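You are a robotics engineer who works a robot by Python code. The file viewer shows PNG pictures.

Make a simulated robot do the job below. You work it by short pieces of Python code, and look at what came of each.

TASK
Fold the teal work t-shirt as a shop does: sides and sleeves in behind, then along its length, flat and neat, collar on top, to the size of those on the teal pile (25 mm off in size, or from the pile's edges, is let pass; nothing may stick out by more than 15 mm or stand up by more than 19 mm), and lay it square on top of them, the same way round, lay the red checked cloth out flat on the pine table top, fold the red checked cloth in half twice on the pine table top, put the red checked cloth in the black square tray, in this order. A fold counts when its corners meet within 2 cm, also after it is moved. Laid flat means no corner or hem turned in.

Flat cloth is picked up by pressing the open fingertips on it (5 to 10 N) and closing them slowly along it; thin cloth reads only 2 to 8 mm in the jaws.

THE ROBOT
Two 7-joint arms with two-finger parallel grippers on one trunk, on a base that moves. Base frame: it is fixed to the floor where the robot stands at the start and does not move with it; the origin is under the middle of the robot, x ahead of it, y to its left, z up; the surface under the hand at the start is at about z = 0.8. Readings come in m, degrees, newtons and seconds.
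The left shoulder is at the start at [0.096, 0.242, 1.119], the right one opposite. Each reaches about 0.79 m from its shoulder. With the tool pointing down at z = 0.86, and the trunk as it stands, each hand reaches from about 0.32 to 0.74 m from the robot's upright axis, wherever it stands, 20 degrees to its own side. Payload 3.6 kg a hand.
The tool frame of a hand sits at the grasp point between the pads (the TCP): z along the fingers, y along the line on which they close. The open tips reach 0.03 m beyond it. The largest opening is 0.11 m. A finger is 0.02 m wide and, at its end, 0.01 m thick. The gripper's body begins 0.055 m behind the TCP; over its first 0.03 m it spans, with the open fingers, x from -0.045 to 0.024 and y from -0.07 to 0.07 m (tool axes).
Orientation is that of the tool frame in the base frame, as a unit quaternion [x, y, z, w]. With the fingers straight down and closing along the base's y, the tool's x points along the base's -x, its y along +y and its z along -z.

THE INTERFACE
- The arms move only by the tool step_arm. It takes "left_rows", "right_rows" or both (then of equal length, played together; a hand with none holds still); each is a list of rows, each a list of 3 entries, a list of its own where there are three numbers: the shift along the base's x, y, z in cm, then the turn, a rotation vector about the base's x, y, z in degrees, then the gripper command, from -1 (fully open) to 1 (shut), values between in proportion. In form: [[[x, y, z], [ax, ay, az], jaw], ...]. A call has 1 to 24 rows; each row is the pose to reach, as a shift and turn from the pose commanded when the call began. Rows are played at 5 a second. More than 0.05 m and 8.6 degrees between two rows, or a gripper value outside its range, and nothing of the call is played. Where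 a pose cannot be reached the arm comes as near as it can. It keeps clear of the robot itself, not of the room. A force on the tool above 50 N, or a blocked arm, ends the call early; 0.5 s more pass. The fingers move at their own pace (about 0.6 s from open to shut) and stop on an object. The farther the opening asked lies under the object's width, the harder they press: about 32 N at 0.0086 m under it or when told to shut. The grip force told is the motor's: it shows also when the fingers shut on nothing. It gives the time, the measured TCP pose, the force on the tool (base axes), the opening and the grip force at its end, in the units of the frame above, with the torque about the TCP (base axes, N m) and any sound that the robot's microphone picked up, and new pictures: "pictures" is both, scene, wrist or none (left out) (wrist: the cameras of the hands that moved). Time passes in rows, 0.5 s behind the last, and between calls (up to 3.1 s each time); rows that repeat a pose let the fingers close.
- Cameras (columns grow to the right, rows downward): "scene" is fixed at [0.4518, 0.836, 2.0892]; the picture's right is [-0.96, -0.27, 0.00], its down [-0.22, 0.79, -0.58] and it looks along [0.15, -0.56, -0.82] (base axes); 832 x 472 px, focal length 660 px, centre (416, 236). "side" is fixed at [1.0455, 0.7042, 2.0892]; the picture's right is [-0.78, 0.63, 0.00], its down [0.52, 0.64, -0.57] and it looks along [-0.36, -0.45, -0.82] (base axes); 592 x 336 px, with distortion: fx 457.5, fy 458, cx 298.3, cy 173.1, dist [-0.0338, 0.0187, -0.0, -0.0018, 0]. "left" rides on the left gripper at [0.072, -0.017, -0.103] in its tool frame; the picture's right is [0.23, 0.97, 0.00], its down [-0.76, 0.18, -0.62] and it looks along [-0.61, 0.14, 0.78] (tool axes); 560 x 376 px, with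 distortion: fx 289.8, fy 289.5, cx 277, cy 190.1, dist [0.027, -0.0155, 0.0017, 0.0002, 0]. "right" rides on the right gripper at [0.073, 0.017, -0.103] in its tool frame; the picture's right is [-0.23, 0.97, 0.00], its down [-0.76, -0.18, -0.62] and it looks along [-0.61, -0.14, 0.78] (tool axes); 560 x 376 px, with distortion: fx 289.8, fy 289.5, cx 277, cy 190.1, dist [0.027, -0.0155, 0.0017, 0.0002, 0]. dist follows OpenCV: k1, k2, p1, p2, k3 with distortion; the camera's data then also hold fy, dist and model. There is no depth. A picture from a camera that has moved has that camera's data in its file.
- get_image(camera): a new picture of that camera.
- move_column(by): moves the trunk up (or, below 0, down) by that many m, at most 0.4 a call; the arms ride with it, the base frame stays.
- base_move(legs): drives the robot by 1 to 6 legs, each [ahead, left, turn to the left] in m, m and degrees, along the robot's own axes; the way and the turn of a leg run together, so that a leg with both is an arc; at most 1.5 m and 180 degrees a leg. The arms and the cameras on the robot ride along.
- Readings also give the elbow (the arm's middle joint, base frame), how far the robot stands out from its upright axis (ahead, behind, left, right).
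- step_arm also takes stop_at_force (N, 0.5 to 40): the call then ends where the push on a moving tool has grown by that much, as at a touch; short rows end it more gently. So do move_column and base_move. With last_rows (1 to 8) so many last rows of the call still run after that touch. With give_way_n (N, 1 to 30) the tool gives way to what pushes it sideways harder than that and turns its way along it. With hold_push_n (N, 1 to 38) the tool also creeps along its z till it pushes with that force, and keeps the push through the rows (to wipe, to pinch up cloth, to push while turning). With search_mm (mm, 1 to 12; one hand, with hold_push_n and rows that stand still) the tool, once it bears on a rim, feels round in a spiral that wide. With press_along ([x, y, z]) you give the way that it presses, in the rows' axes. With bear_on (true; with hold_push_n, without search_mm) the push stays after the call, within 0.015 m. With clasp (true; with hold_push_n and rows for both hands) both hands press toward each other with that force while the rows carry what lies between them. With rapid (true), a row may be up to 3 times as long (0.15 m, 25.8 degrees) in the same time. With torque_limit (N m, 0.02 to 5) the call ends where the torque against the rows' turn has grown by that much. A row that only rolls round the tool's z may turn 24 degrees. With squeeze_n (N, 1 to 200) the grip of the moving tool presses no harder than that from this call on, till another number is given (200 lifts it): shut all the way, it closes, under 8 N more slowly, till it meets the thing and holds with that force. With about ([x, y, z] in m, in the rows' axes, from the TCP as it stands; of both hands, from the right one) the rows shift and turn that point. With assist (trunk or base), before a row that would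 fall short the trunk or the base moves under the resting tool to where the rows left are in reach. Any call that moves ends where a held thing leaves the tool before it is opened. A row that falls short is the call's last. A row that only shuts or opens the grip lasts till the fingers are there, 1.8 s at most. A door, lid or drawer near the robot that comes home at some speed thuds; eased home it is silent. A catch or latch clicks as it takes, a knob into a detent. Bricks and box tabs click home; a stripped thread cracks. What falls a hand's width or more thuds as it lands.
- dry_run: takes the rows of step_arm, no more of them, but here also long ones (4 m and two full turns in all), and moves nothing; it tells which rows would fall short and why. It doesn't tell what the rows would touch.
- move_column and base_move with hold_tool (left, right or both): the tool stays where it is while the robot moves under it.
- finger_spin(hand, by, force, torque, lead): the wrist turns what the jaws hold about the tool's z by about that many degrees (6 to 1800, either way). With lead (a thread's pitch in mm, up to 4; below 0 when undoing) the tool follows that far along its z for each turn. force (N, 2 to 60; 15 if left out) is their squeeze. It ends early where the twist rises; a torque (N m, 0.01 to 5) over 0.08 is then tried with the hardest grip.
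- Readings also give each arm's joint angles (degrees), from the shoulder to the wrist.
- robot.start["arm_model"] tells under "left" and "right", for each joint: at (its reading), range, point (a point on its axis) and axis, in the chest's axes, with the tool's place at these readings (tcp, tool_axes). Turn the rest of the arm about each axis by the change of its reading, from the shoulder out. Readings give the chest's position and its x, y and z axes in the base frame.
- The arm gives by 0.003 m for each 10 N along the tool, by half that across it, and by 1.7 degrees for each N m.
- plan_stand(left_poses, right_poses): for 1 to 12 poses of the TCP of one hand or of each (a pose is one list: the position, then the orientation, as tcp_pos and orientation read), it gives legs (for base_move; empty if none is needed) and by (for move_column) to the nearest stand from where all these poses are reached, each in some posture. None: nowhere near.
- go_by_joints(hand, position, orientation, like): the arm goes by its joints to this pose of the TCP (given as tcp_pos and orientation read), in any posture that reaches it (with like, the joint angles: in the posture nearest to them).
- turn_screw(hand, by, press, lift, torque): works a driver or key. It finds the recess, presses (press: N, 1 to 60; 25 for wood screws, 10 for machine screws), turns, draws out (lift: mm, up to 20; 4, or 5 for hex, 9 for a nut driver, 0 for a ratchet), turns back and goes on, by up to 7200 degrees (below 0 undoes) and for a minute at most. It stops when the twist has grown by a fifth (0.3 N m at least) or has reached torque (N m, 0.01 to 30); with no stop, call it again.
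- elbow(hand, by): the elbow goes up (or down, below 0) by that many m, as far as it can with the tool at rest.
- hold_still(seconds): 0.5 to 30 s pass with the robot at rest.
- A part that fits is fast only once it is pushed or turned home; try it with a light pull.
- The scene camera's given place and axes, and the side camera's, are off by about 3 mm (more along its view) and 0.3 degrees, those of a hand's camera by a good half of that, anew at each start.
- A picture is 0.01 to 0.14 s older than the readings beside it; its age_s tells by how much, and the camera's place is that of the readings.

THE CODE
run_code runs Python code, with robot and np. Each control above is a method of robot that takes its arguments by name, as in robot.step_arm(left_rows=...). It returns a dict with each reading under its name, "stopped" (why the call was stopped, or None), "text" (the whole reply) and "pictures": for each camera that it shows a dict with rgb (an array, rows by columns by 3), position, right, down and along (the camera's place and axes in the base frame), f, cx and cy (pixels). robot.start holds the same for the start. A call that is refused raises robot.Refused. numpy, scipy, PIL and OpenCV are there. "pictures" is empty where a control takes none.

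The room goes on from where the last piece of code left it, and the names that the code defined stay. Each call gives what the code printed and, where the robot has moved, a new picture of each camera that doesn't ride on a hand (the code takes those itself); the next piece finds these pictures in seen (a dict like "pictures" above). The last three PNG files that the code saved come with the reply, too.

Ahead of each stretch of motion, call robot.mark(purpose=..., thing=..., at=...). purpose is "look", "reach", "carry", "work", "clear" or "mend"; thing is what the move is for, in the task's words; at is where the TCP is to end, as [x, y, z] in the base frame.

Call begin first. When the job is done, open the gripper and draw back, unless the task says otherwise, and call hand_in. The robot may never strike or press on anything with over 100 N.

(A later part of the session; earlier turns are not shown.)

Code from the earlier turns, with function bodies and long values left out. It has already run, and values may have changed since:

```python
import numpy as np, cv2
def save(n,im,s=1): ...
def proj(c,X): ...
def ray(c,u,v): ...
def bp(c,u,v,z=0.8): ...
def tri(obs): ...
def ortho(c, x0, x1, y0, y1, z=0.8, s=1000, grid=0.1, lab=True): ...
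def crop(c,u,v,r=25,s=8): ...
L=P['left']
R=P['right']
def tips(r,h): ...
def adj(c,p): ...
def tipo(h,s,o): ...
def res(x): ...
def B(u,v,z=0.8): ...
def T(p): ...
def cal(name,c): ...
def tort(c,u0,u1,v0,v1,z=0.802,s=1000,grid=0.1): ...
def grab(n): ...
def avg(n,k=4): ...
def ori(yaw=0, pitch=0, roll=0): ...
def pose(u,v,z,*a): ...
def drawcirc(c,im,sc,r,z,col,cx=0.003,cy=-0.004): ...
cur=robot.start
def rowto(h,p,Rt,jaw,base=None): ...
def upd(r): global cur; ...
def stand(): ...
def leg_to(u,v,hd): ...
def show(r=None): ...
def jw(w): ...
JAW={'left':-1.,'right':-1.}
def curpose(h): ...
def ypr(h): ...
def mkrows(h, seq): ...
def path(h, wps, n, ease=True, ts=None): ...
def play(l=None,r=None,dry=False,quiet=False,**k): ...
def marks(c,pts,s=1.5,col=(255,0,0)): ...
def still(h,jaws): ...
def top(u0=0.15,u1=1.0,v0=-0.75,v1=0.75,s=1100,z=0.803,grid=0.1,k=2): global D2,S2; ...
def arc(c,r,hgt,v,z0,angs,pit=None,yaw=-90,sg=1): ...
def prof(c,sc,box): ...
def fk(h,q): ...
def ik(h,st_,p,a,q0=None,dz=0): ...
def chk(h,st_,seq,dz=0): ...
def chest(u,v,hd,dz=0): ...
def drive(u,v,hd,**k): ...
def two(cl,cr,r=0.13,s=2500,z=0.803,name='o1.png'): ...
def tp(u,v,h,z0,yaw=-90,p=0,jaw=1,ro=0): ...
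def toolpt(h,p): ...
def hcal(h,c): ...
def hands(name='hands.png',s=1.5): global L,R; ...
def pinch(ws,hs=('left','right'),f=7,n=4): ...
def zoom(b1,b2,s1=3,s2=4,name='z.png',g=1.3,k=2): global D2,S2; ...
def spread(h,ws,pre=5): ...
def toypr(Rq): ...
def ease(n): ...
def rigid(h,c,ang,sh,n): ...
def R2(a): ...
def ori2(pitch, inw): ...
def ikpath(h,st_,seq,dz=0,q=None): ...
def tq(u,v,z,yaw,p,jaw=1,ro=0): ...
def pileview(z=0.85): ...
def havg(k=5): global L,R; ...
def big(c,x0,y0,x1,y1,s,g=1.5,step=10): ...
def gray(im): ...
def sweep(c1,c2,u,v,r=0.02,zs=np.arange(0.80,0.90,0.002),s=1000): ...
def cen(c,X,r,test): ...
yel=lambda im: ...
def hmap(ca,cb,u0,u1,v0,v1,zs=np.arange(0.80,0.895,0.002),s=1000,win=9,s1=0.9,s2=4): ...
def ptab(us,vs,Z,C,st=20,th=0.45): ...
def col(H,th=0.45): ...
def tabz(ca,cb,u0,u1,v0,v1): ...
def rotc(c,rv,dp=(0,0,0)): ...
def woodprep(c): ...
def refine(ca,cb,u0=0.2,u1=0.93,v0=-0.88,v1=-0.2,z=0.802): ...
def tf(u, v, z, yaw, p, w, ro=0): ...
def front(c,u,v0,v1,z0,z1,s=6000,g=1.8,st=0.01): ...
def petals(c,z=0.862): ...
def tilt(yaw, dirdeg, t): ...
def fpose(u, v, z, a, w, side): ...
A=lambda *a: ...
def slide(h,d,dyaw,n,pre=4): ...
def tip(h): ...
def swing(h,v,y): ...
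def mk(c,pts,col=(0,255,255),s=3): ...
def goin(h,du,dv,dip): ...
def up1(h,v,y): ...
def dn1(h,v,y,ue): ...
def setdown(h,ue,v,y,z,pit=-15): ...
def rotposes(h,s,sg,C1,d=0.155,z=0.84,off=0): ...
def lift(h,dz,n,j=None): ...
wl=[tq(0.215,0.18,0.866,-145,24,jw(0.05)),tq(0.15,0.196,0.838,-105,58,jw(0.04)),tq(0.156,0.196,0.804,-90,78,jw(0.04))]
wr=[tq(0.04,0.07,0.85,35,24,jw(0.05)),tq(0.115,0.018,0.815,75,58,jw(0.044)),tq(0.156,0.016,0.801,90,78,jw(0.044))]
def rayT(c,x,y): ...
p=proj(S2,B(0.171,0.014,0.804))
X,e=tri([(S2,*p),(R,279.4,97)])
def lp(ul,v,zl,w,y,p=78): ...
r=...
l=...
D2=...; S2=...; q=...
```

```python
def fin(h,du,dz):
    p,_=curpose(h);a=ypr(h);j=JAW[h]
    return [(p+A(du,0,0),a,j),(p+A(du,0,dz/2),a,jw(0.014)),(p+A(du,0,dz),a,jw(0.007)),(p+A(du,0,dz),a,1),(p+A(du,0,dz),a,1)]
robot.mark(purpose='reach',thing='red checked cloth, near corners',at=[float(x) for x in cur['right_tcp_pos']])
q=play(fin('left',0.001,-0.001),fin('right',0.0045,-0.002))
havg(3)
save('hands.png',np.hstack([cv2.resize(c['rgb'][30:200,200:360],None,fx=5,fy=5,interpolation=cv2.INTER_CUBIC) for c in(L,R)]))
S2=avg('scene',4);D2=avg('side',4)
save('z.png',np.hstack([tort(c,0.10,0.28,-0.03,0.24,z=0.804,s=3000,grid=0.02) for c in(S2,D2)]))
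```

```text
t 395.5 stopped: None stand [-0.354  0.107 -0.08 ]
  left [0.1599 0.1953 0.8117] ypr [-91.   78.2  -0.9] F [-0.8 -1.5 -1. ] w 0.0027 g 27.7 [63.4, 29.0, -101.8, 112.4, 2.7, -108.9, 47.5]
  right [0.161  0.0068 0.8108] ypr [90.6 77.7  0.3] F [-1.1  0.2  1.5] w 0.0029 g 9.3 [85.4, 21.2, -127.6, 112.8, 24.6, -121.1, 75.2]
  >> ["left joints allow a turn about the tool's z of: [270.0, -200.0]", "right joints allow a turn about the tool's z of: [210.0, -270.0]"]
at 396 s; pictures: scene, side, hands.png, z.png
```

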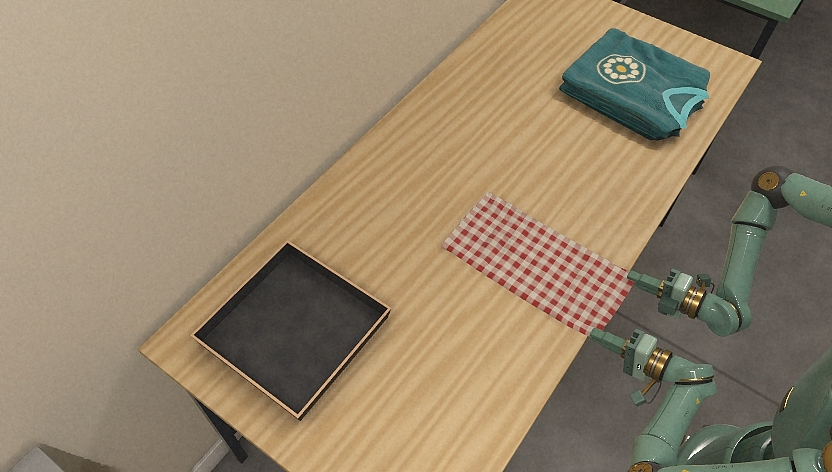

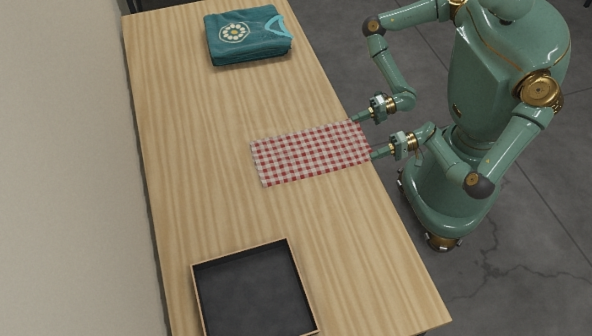

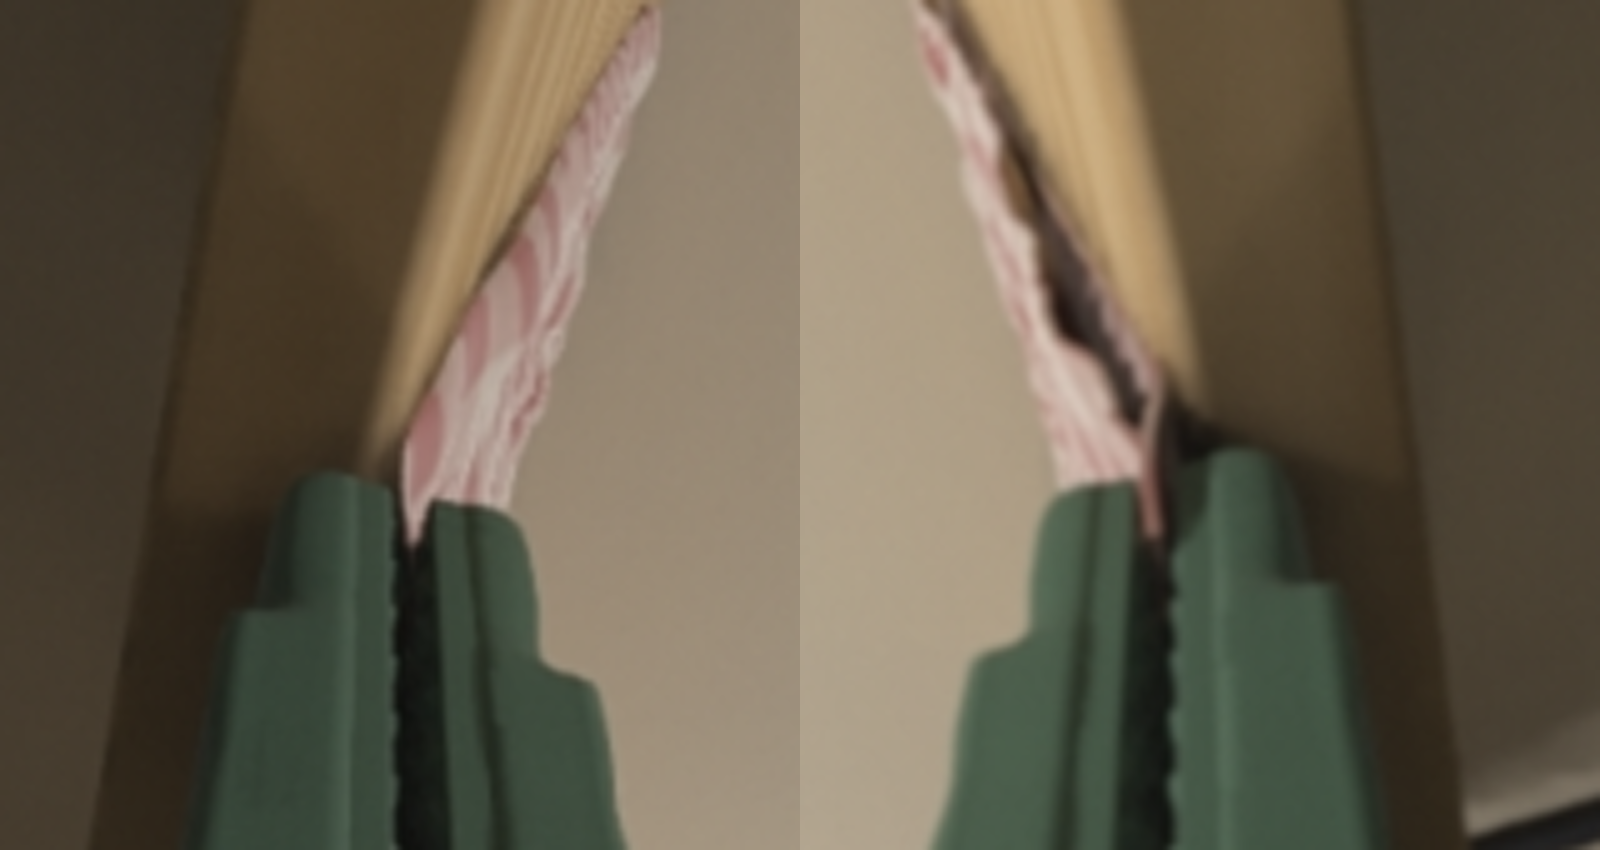

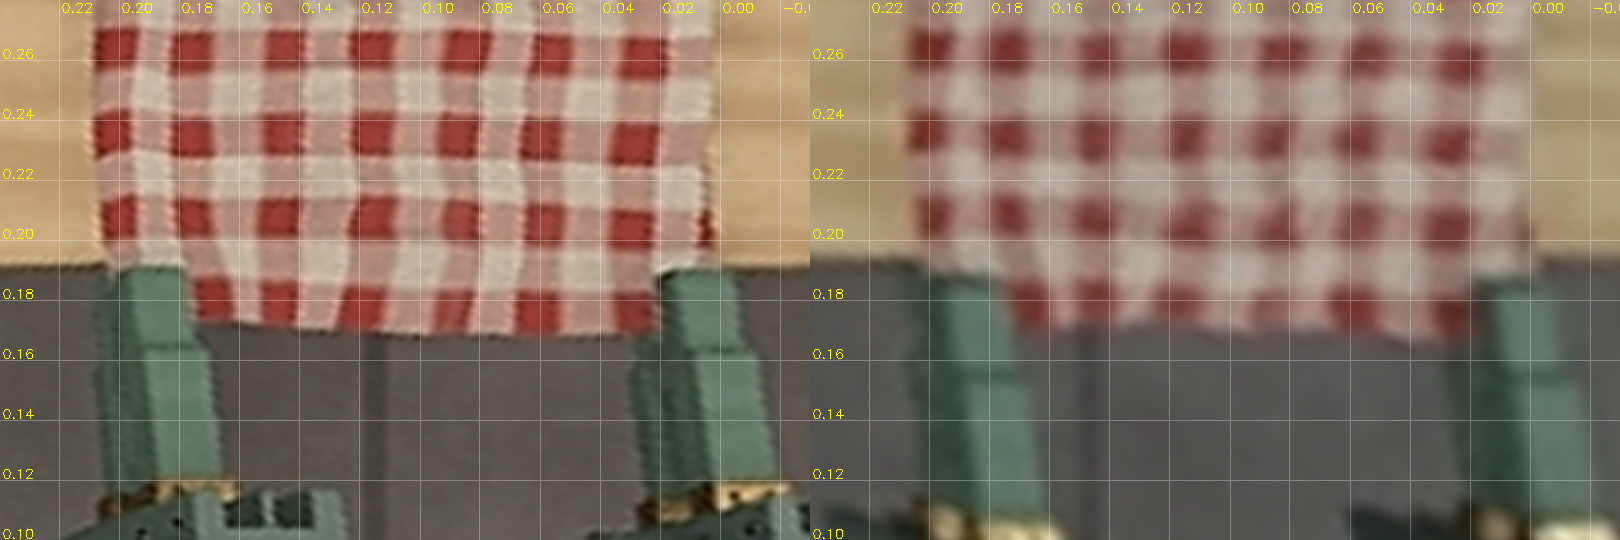

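```python
def up2(h,v,y):
    v0=tip(h)[1]
    w=[tq(0.190,v0,0.822,y,74),tq(0.218,v0+(v-v0)*0.3,0.862,y,58),tq(0.285,v0+(v-v0)*0.7,0.93,y,38),tq(0.366,v,0.99,y,22)]
    return path(h,w,15)
l=up2('left',0.194,-90);r=up2('right',0.011,90)
q=play(l,r,dry=True)
if 'every row' in q['text']:
    robot.mark(purpose='work',thing='red checked cloth, second fold',at=[float(x) for x in B(*l[-1][0])])
    q=play(l,r)
    havg(2);save('hands.png',np.hstack([L['rgb'],R['rgb']]),1.5)
    zoom((420,150,680,380),(230,80,400,210),3,5)
    a=tort(L,0.34,0.62,-0.03,0.24,z=0.808,s=3000,grid=0.02);b=tort(R,0.34,0.62,-0.03,0.24,z=0.808,s=3000,grid=0.02)
    save('o1.png',np.hstack([a,b]))
```

```text
every row is in reach
t 399.0 stopped: None stand [-0.354  0.107 -0.08 ]
  left [0.3547 0.1936 1.0177] ypr [-90.1  22.2  -0.1] F [-0.1 -0.1 -0.5] w 0.0027 g 27.5 [100.6, 7.3, -66.8, 51.8, 94.7, -109.3, -14.9]
  right [0.3554 0.0111 1.0181] ypr [90.2 22.1 -0. ] F [-0.4 -0.5  0.3] w 0.0029 g 9.1 [115.3, 8.8, -101.2, 51.3, 116.8, -88.6, -21.3]
  >> ["left joints allow a turn about the tool's z of: [150.0, -190.0]", "right joints allow a turn about the tool's z of: [210.0, -150.0]"]
at 400 s; pictures: scene, side, hands.png, z.png, o1.png
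```

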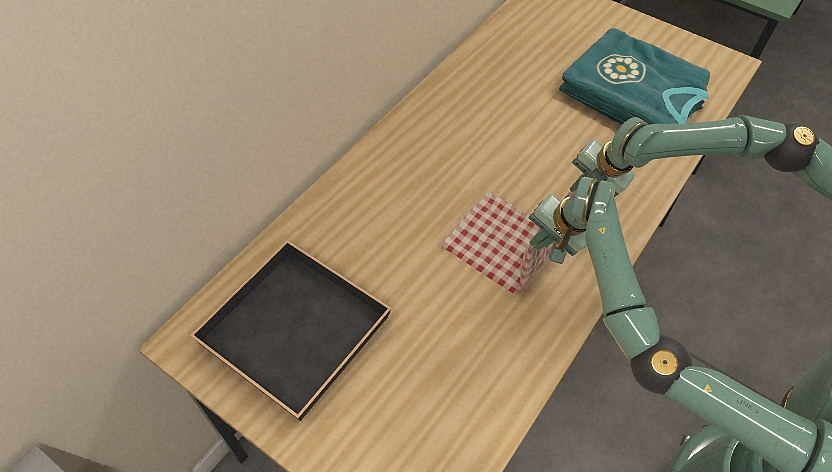

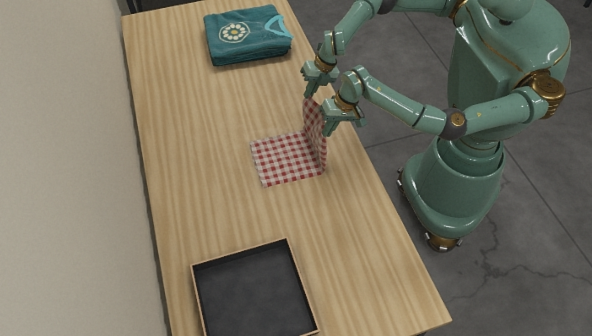

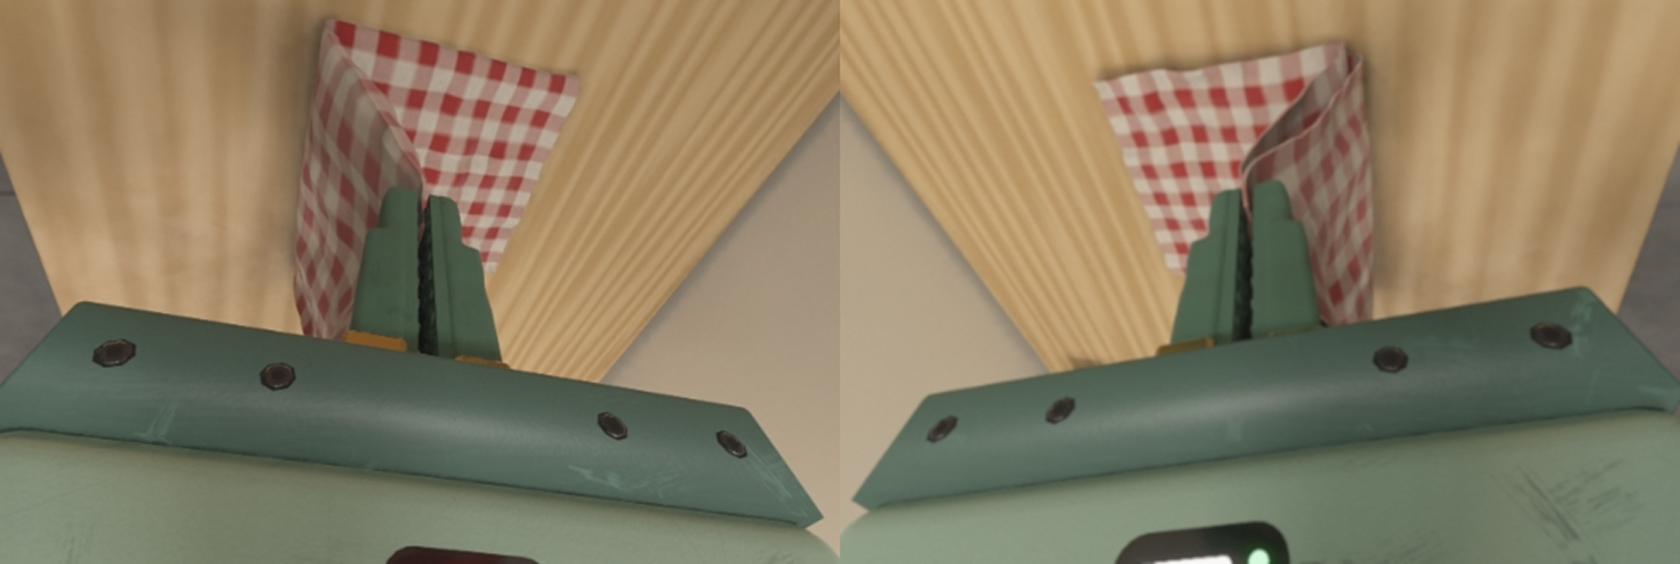

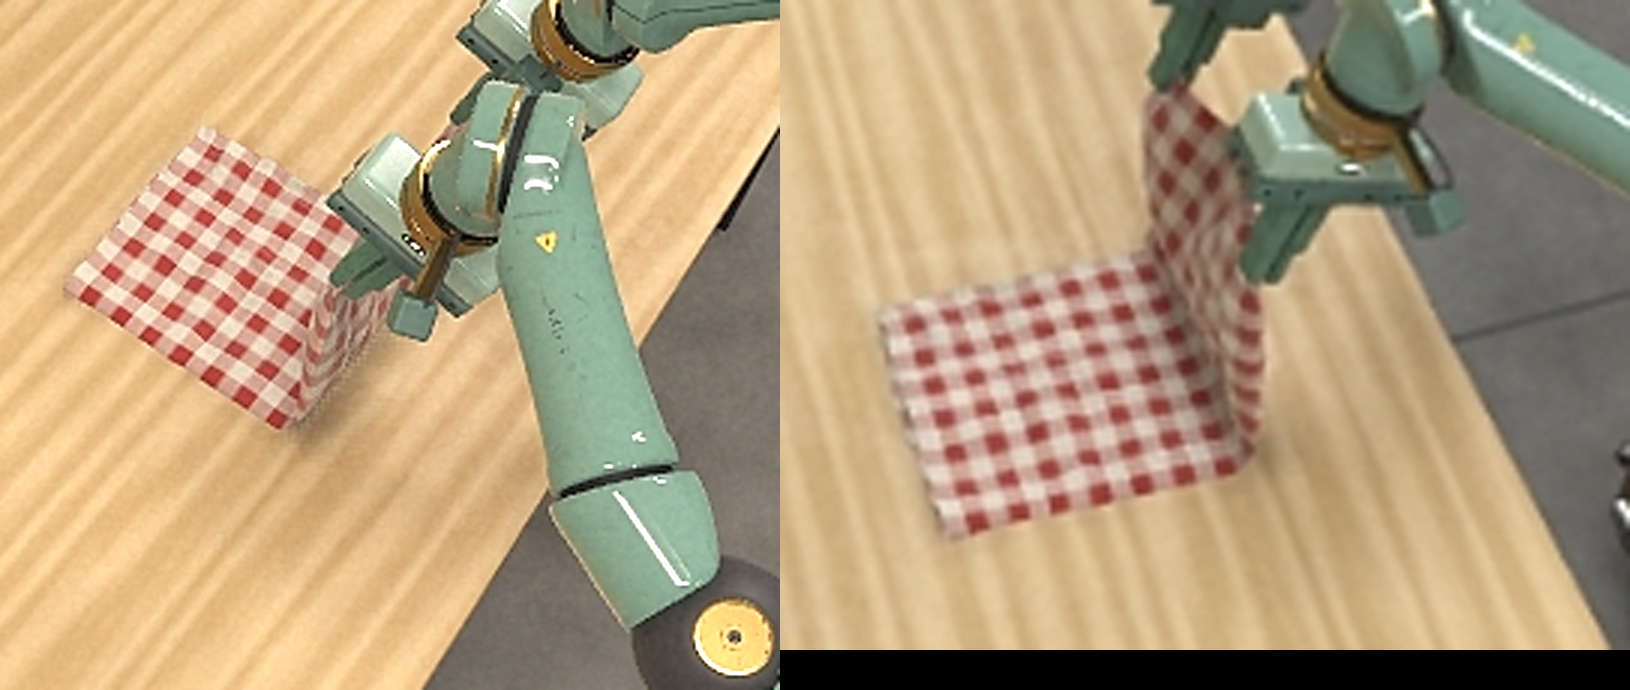

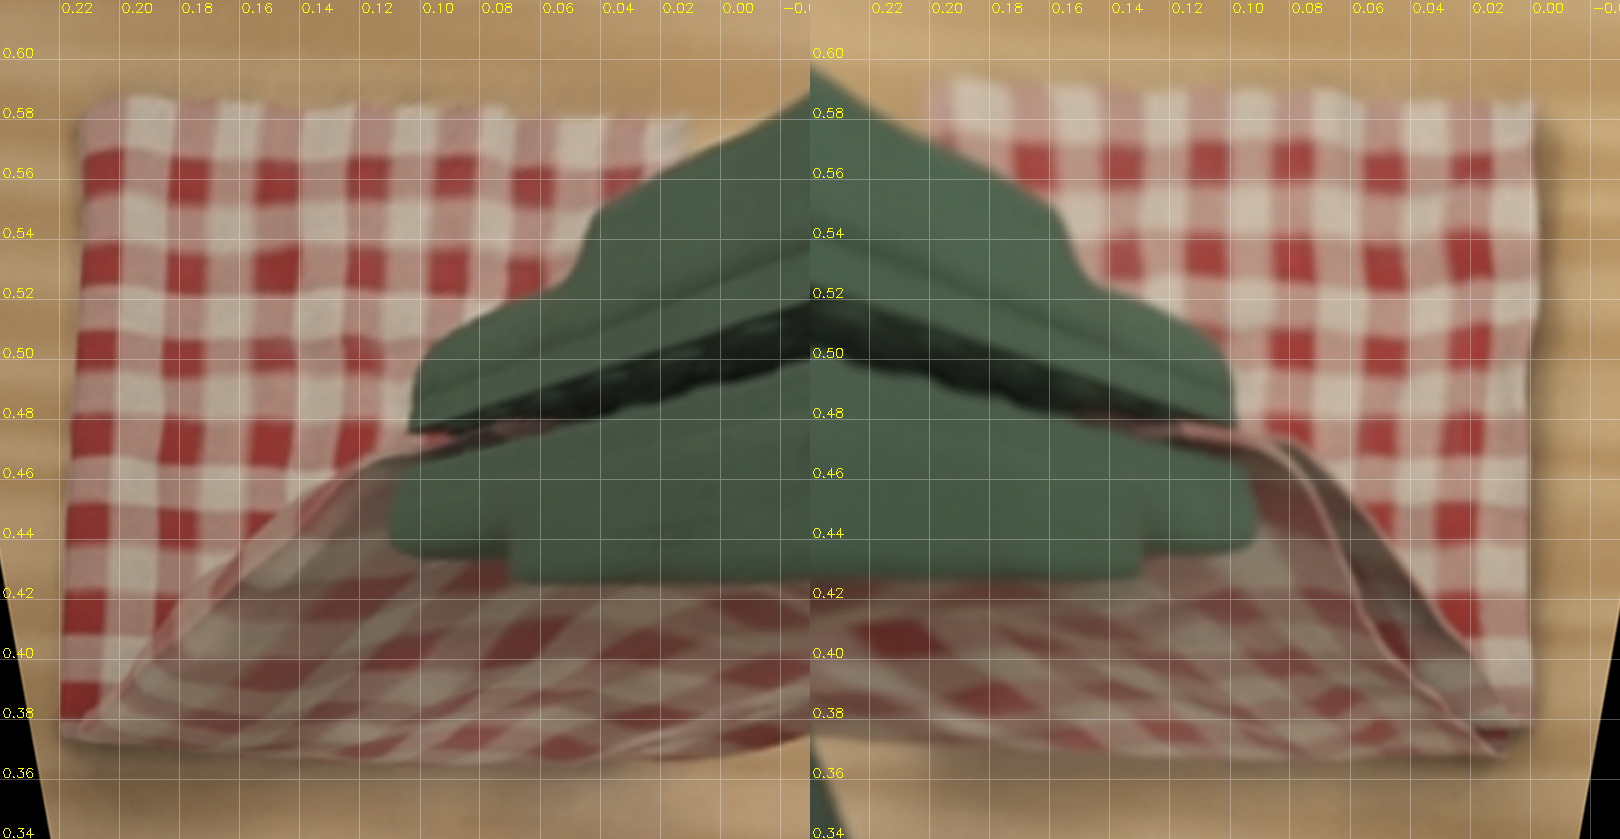

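```python
robot.mark(purpose='work',thing='red checked cloth, second fold',at=[float(x) for x in cur['left_tcp_pos']])
q=drive(-0.04,0.105,-0.08,hold_tool='both')
havg(3)
a=tort(L,0.34,0.62,-0.03,0.24,z=0.809,s=3000,grid=0.02);b=tort(R,0.34,0.62,-0.03,0.24,z=0.809,s=3000,grid=0.02)
save('o1.png',np.hstack([a,b]))
```

```text
t 406.7 stopped: None stand [-0.039  0.106  0.12 ]
  left [0.3515 0.1974 1.0178] ypr [-89.6  21.9  -0.3] F [-0.1 -0.3 -0.5] w 0.0027 g 27.9 [113.3, 30.9, -82.4, 135.6, 126.1, -120.9, 55.6]
  right [0.353  0.0147 1.0185] ypr [90.2 22.4  0.2] F [-0.  -0.5  0.7] w 0.0029 g 8.8 [141.0, 28.1, -108.6, 135.4, 117.6, -85.8, 39.4]
at 407 s; pictures: scene, side, o1.png
```

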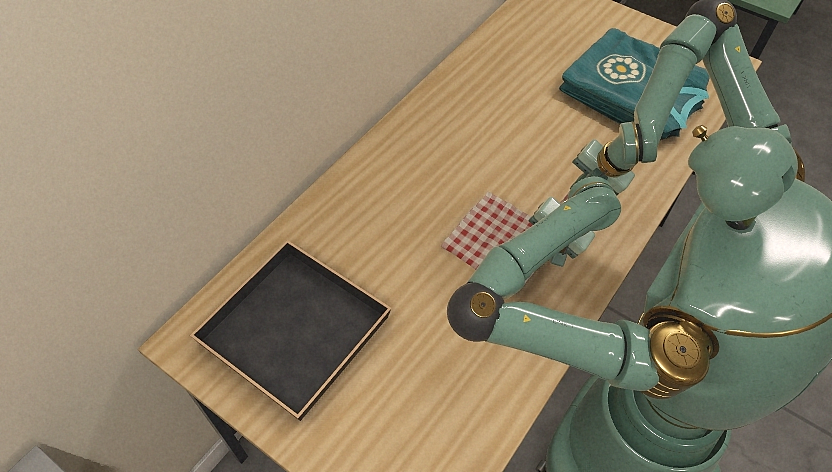

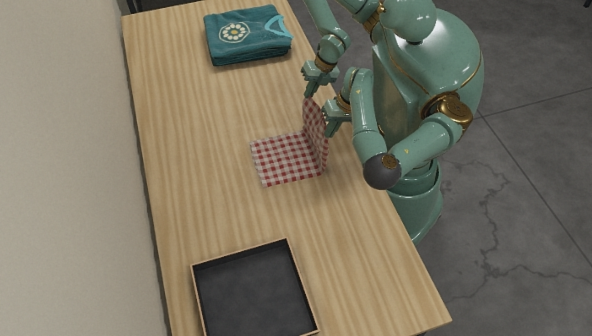

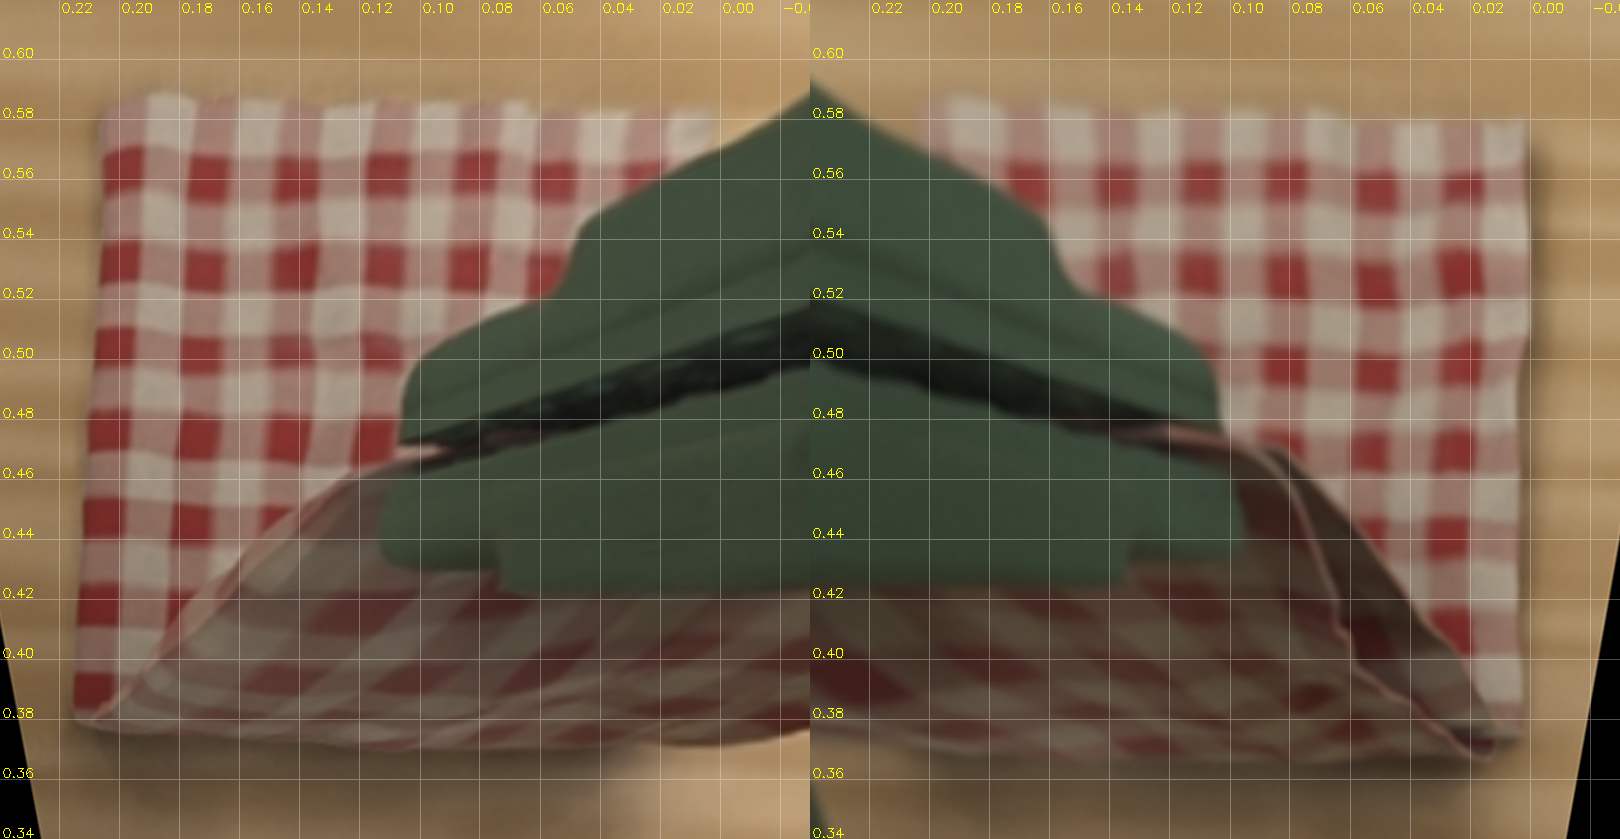

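```python
def dn2(h,v,y,ue):
    v0=tip(h)[1]
    w=[tq(0.428,v0+(v-v0)*0.4,0.965,y,6),tq(0.496,v0+(v-v0)*0.8,0.904,y,-6),tq(ue,v,0.848,y,-14)]
    return path(h,w,13)
l=dn2('left',0.195,-90,0.542);r=dn2('right',0.012,90,0.538)
q=play(l,r,dry=True)
if 'every row' in q['text']:
    robot.mark(purpose='work',thing='red checked cloth, second fold',at=[float(x) for x in B(*l[-1][0])])
    q=play(l,r)
    havg(3);save('hands.png',np.hstack([L['rgb'],R['rgb']]),1.5)
    a=tort(L,0.36,0.62,0.05,0.27,z=0.809,s=3000,grid=0.02);b=tort(R,0.36,0.62,-0.06,0.16,z=0.809,s=3000,grid=0.02)
    save('z.png',np.hstack([a,b]))
    S2=avg('scene',3);D2=avg('side',3)
    save('o1.png',np.hstack([tort(c,0.33,0.63,-0.06,0.27,z=0.812,s=2400,grid=0.05) for c in (S2,D2)]))
```

```text
every row is in reach
t 409.7 stopped: None stand [-0.039  0.106  0.12 ]
  left [0.549  0.1952 0.8768] ypr [-90.1 -13.9  -0.2] F [ 0.1 -0.1 -0.1] w 0.0027 g 27.5 [90.6, 9.0, -77.0, 52.7, 129.1, -127.4, -1.7]
  right [0.5446 0.0123 0.8775] ypr [ 90. -14.  -0.] F [-0.   0.3 -0.4] w 0.0029 g 9.1 [105.0, 9.8, -108.9, 55.4, 145.6, -104.8, -14.8]
  >> ["left joints allow a turn about the tool's z of: [190.0, -200.0]", "right joints allow a turn about the tool's z of: [200.0, -190.0]"]
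at 410 s; pictures: scene, side, hands.png, z.png, o1.png
```

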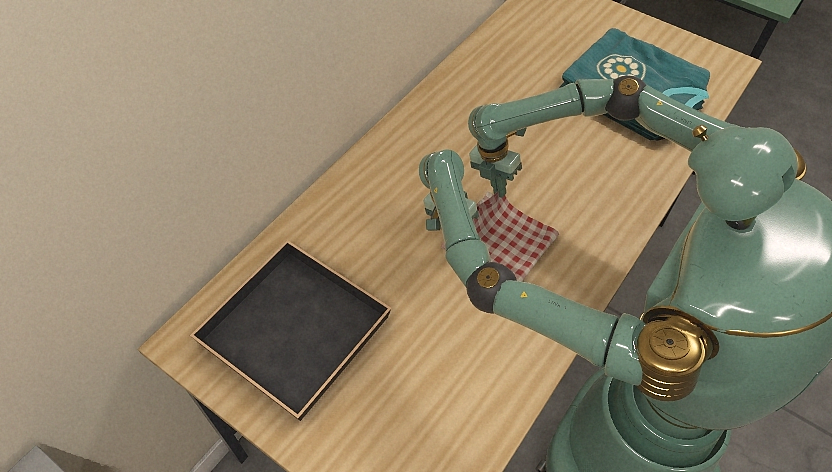

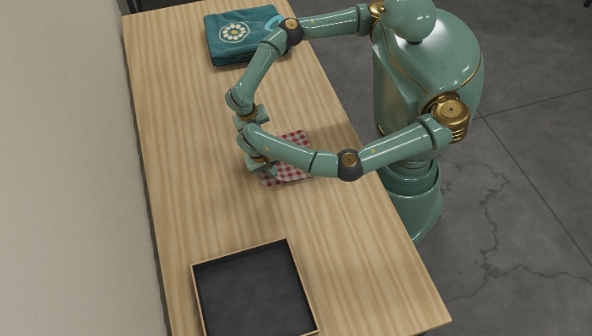

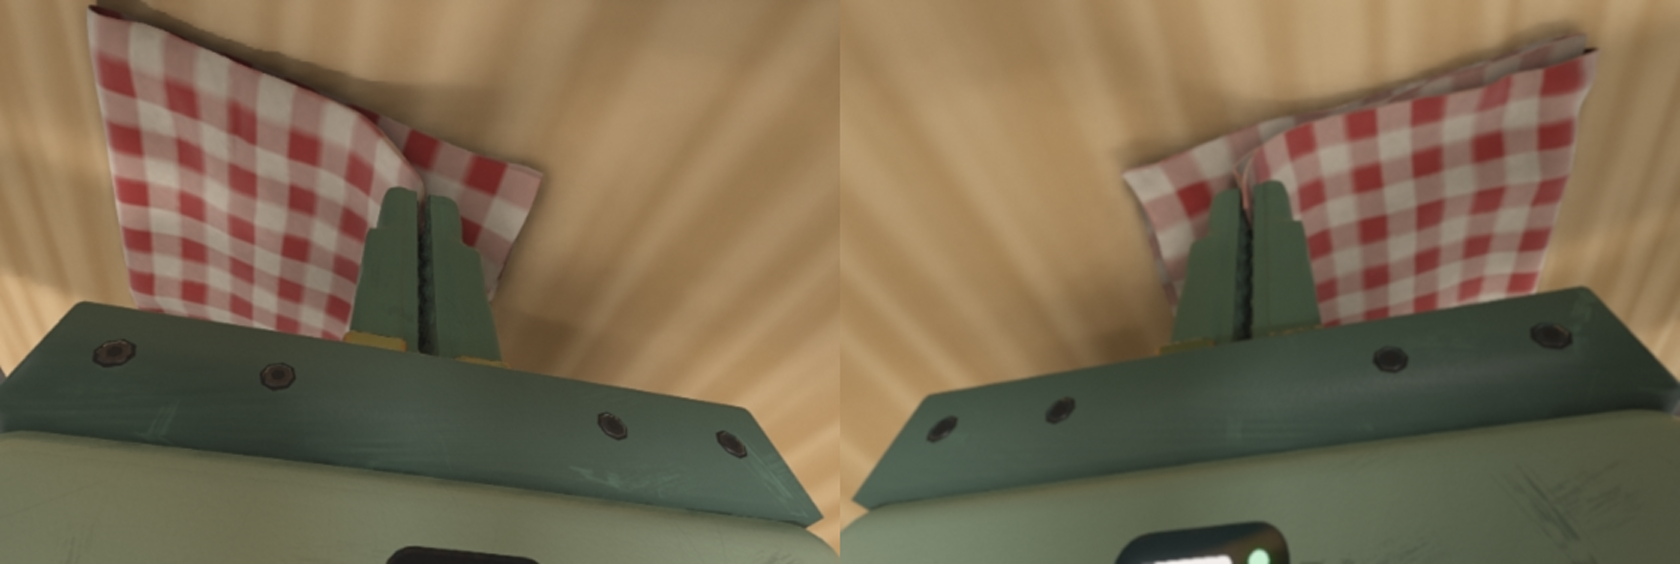

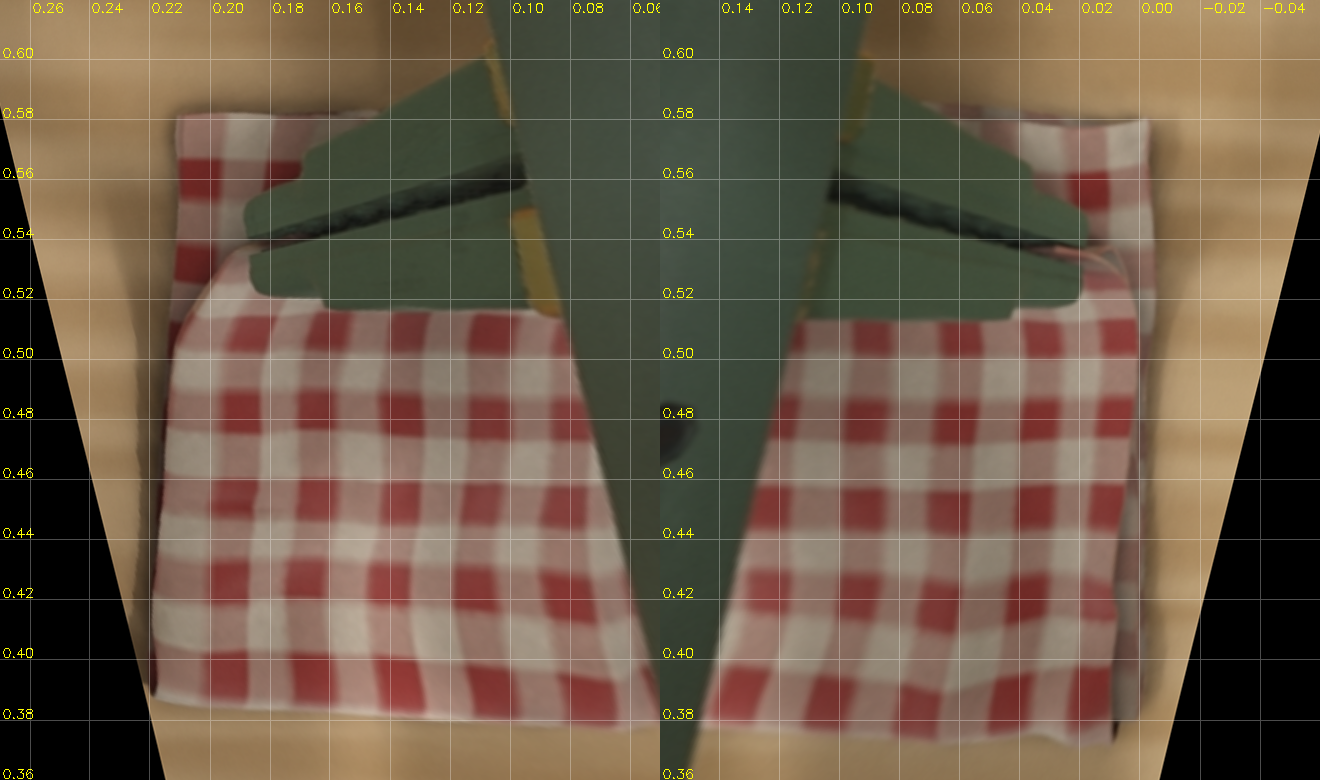

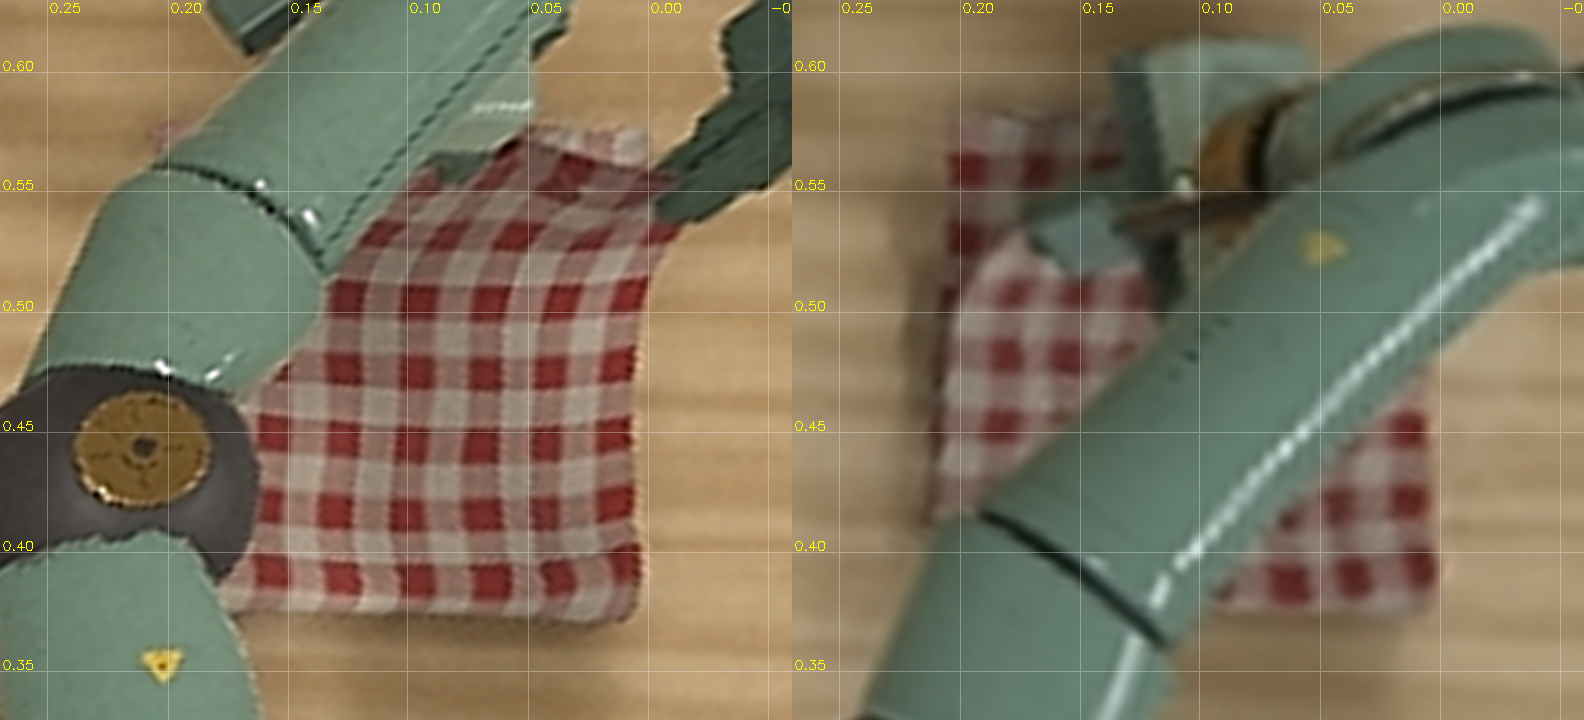

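```python
l=setdown('left',0.558,0.199,-90,0.827,-14);r=setdown('right',0.555,0.011,90,0.825,-14)
q=play(l,r,dry=True)
if 'every row' in q['text']:
    robot.mark(purpose='work',thing='red checked cloth, second fold',at=[float(x) for x in B(*l[3][0])])
    q=play(l[:4],r[:4],quiet=True)
    robot.mark(purpose='clear',thing='red checked cloth',at=[float(x) for x in B(*l[-1][0])])
    q=play(l[4:],r[4:])
    havg(3);save('hands.png',np.hstack([L['rgb'],R['rgb']]),1.5)
    a=tort(L,0.36,0.62,0.05,0.27,z=0.812,s=3000,grid=0.02);b=tort(R,0.36,0.62,-0.06,0.16,z=0.812,s=3000,grid=0.02)
    save('z.png',np.hstack([a,b]))
    S2=avg('scene',3);D2=avg('side',3)
    save('o1.png',np.hstack([tort(c,0.33,0.63,-0.06,0.27,z=0.812,s=2400,grid=0.05) for c in (S2,D2)]))
```

```text
every row is in reach
  >> ["left joints allow a turn about the tool's z of: [170.0, -200.0]", "right joints allow a turn about the tool's z of: [200.0, -160.0]"]
t 413.4 stopped: None stand [-0.039  0.106  0.12 ]
  left [0.582  0.1991 0.9143] ypr [-90.    1.3  -0.1] F [0.6 0.1 0.2] w 0.0602 g 0.1 [93.8, 13.2, -76.1, 62.3, 115.7, -117.6, -3.2]
  right [0.5794 0.0113 0.9137] ypr [89.9  1.2 -0.1] F [-0.1 -0.6  0.2] w 0.0603 g 0.1 [110.1, 13.1, -107.9, 63.3, 131.5, -93.9, -13.8]
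  >> ["left joints allow a turn about the tool's z of: [180.0, -200.0]", "right joints allow a turn about the tool's z of: [200.0, -170.0]"]
at 413 s; pictures: scene, side, hands.png, z.png, o1.png
```

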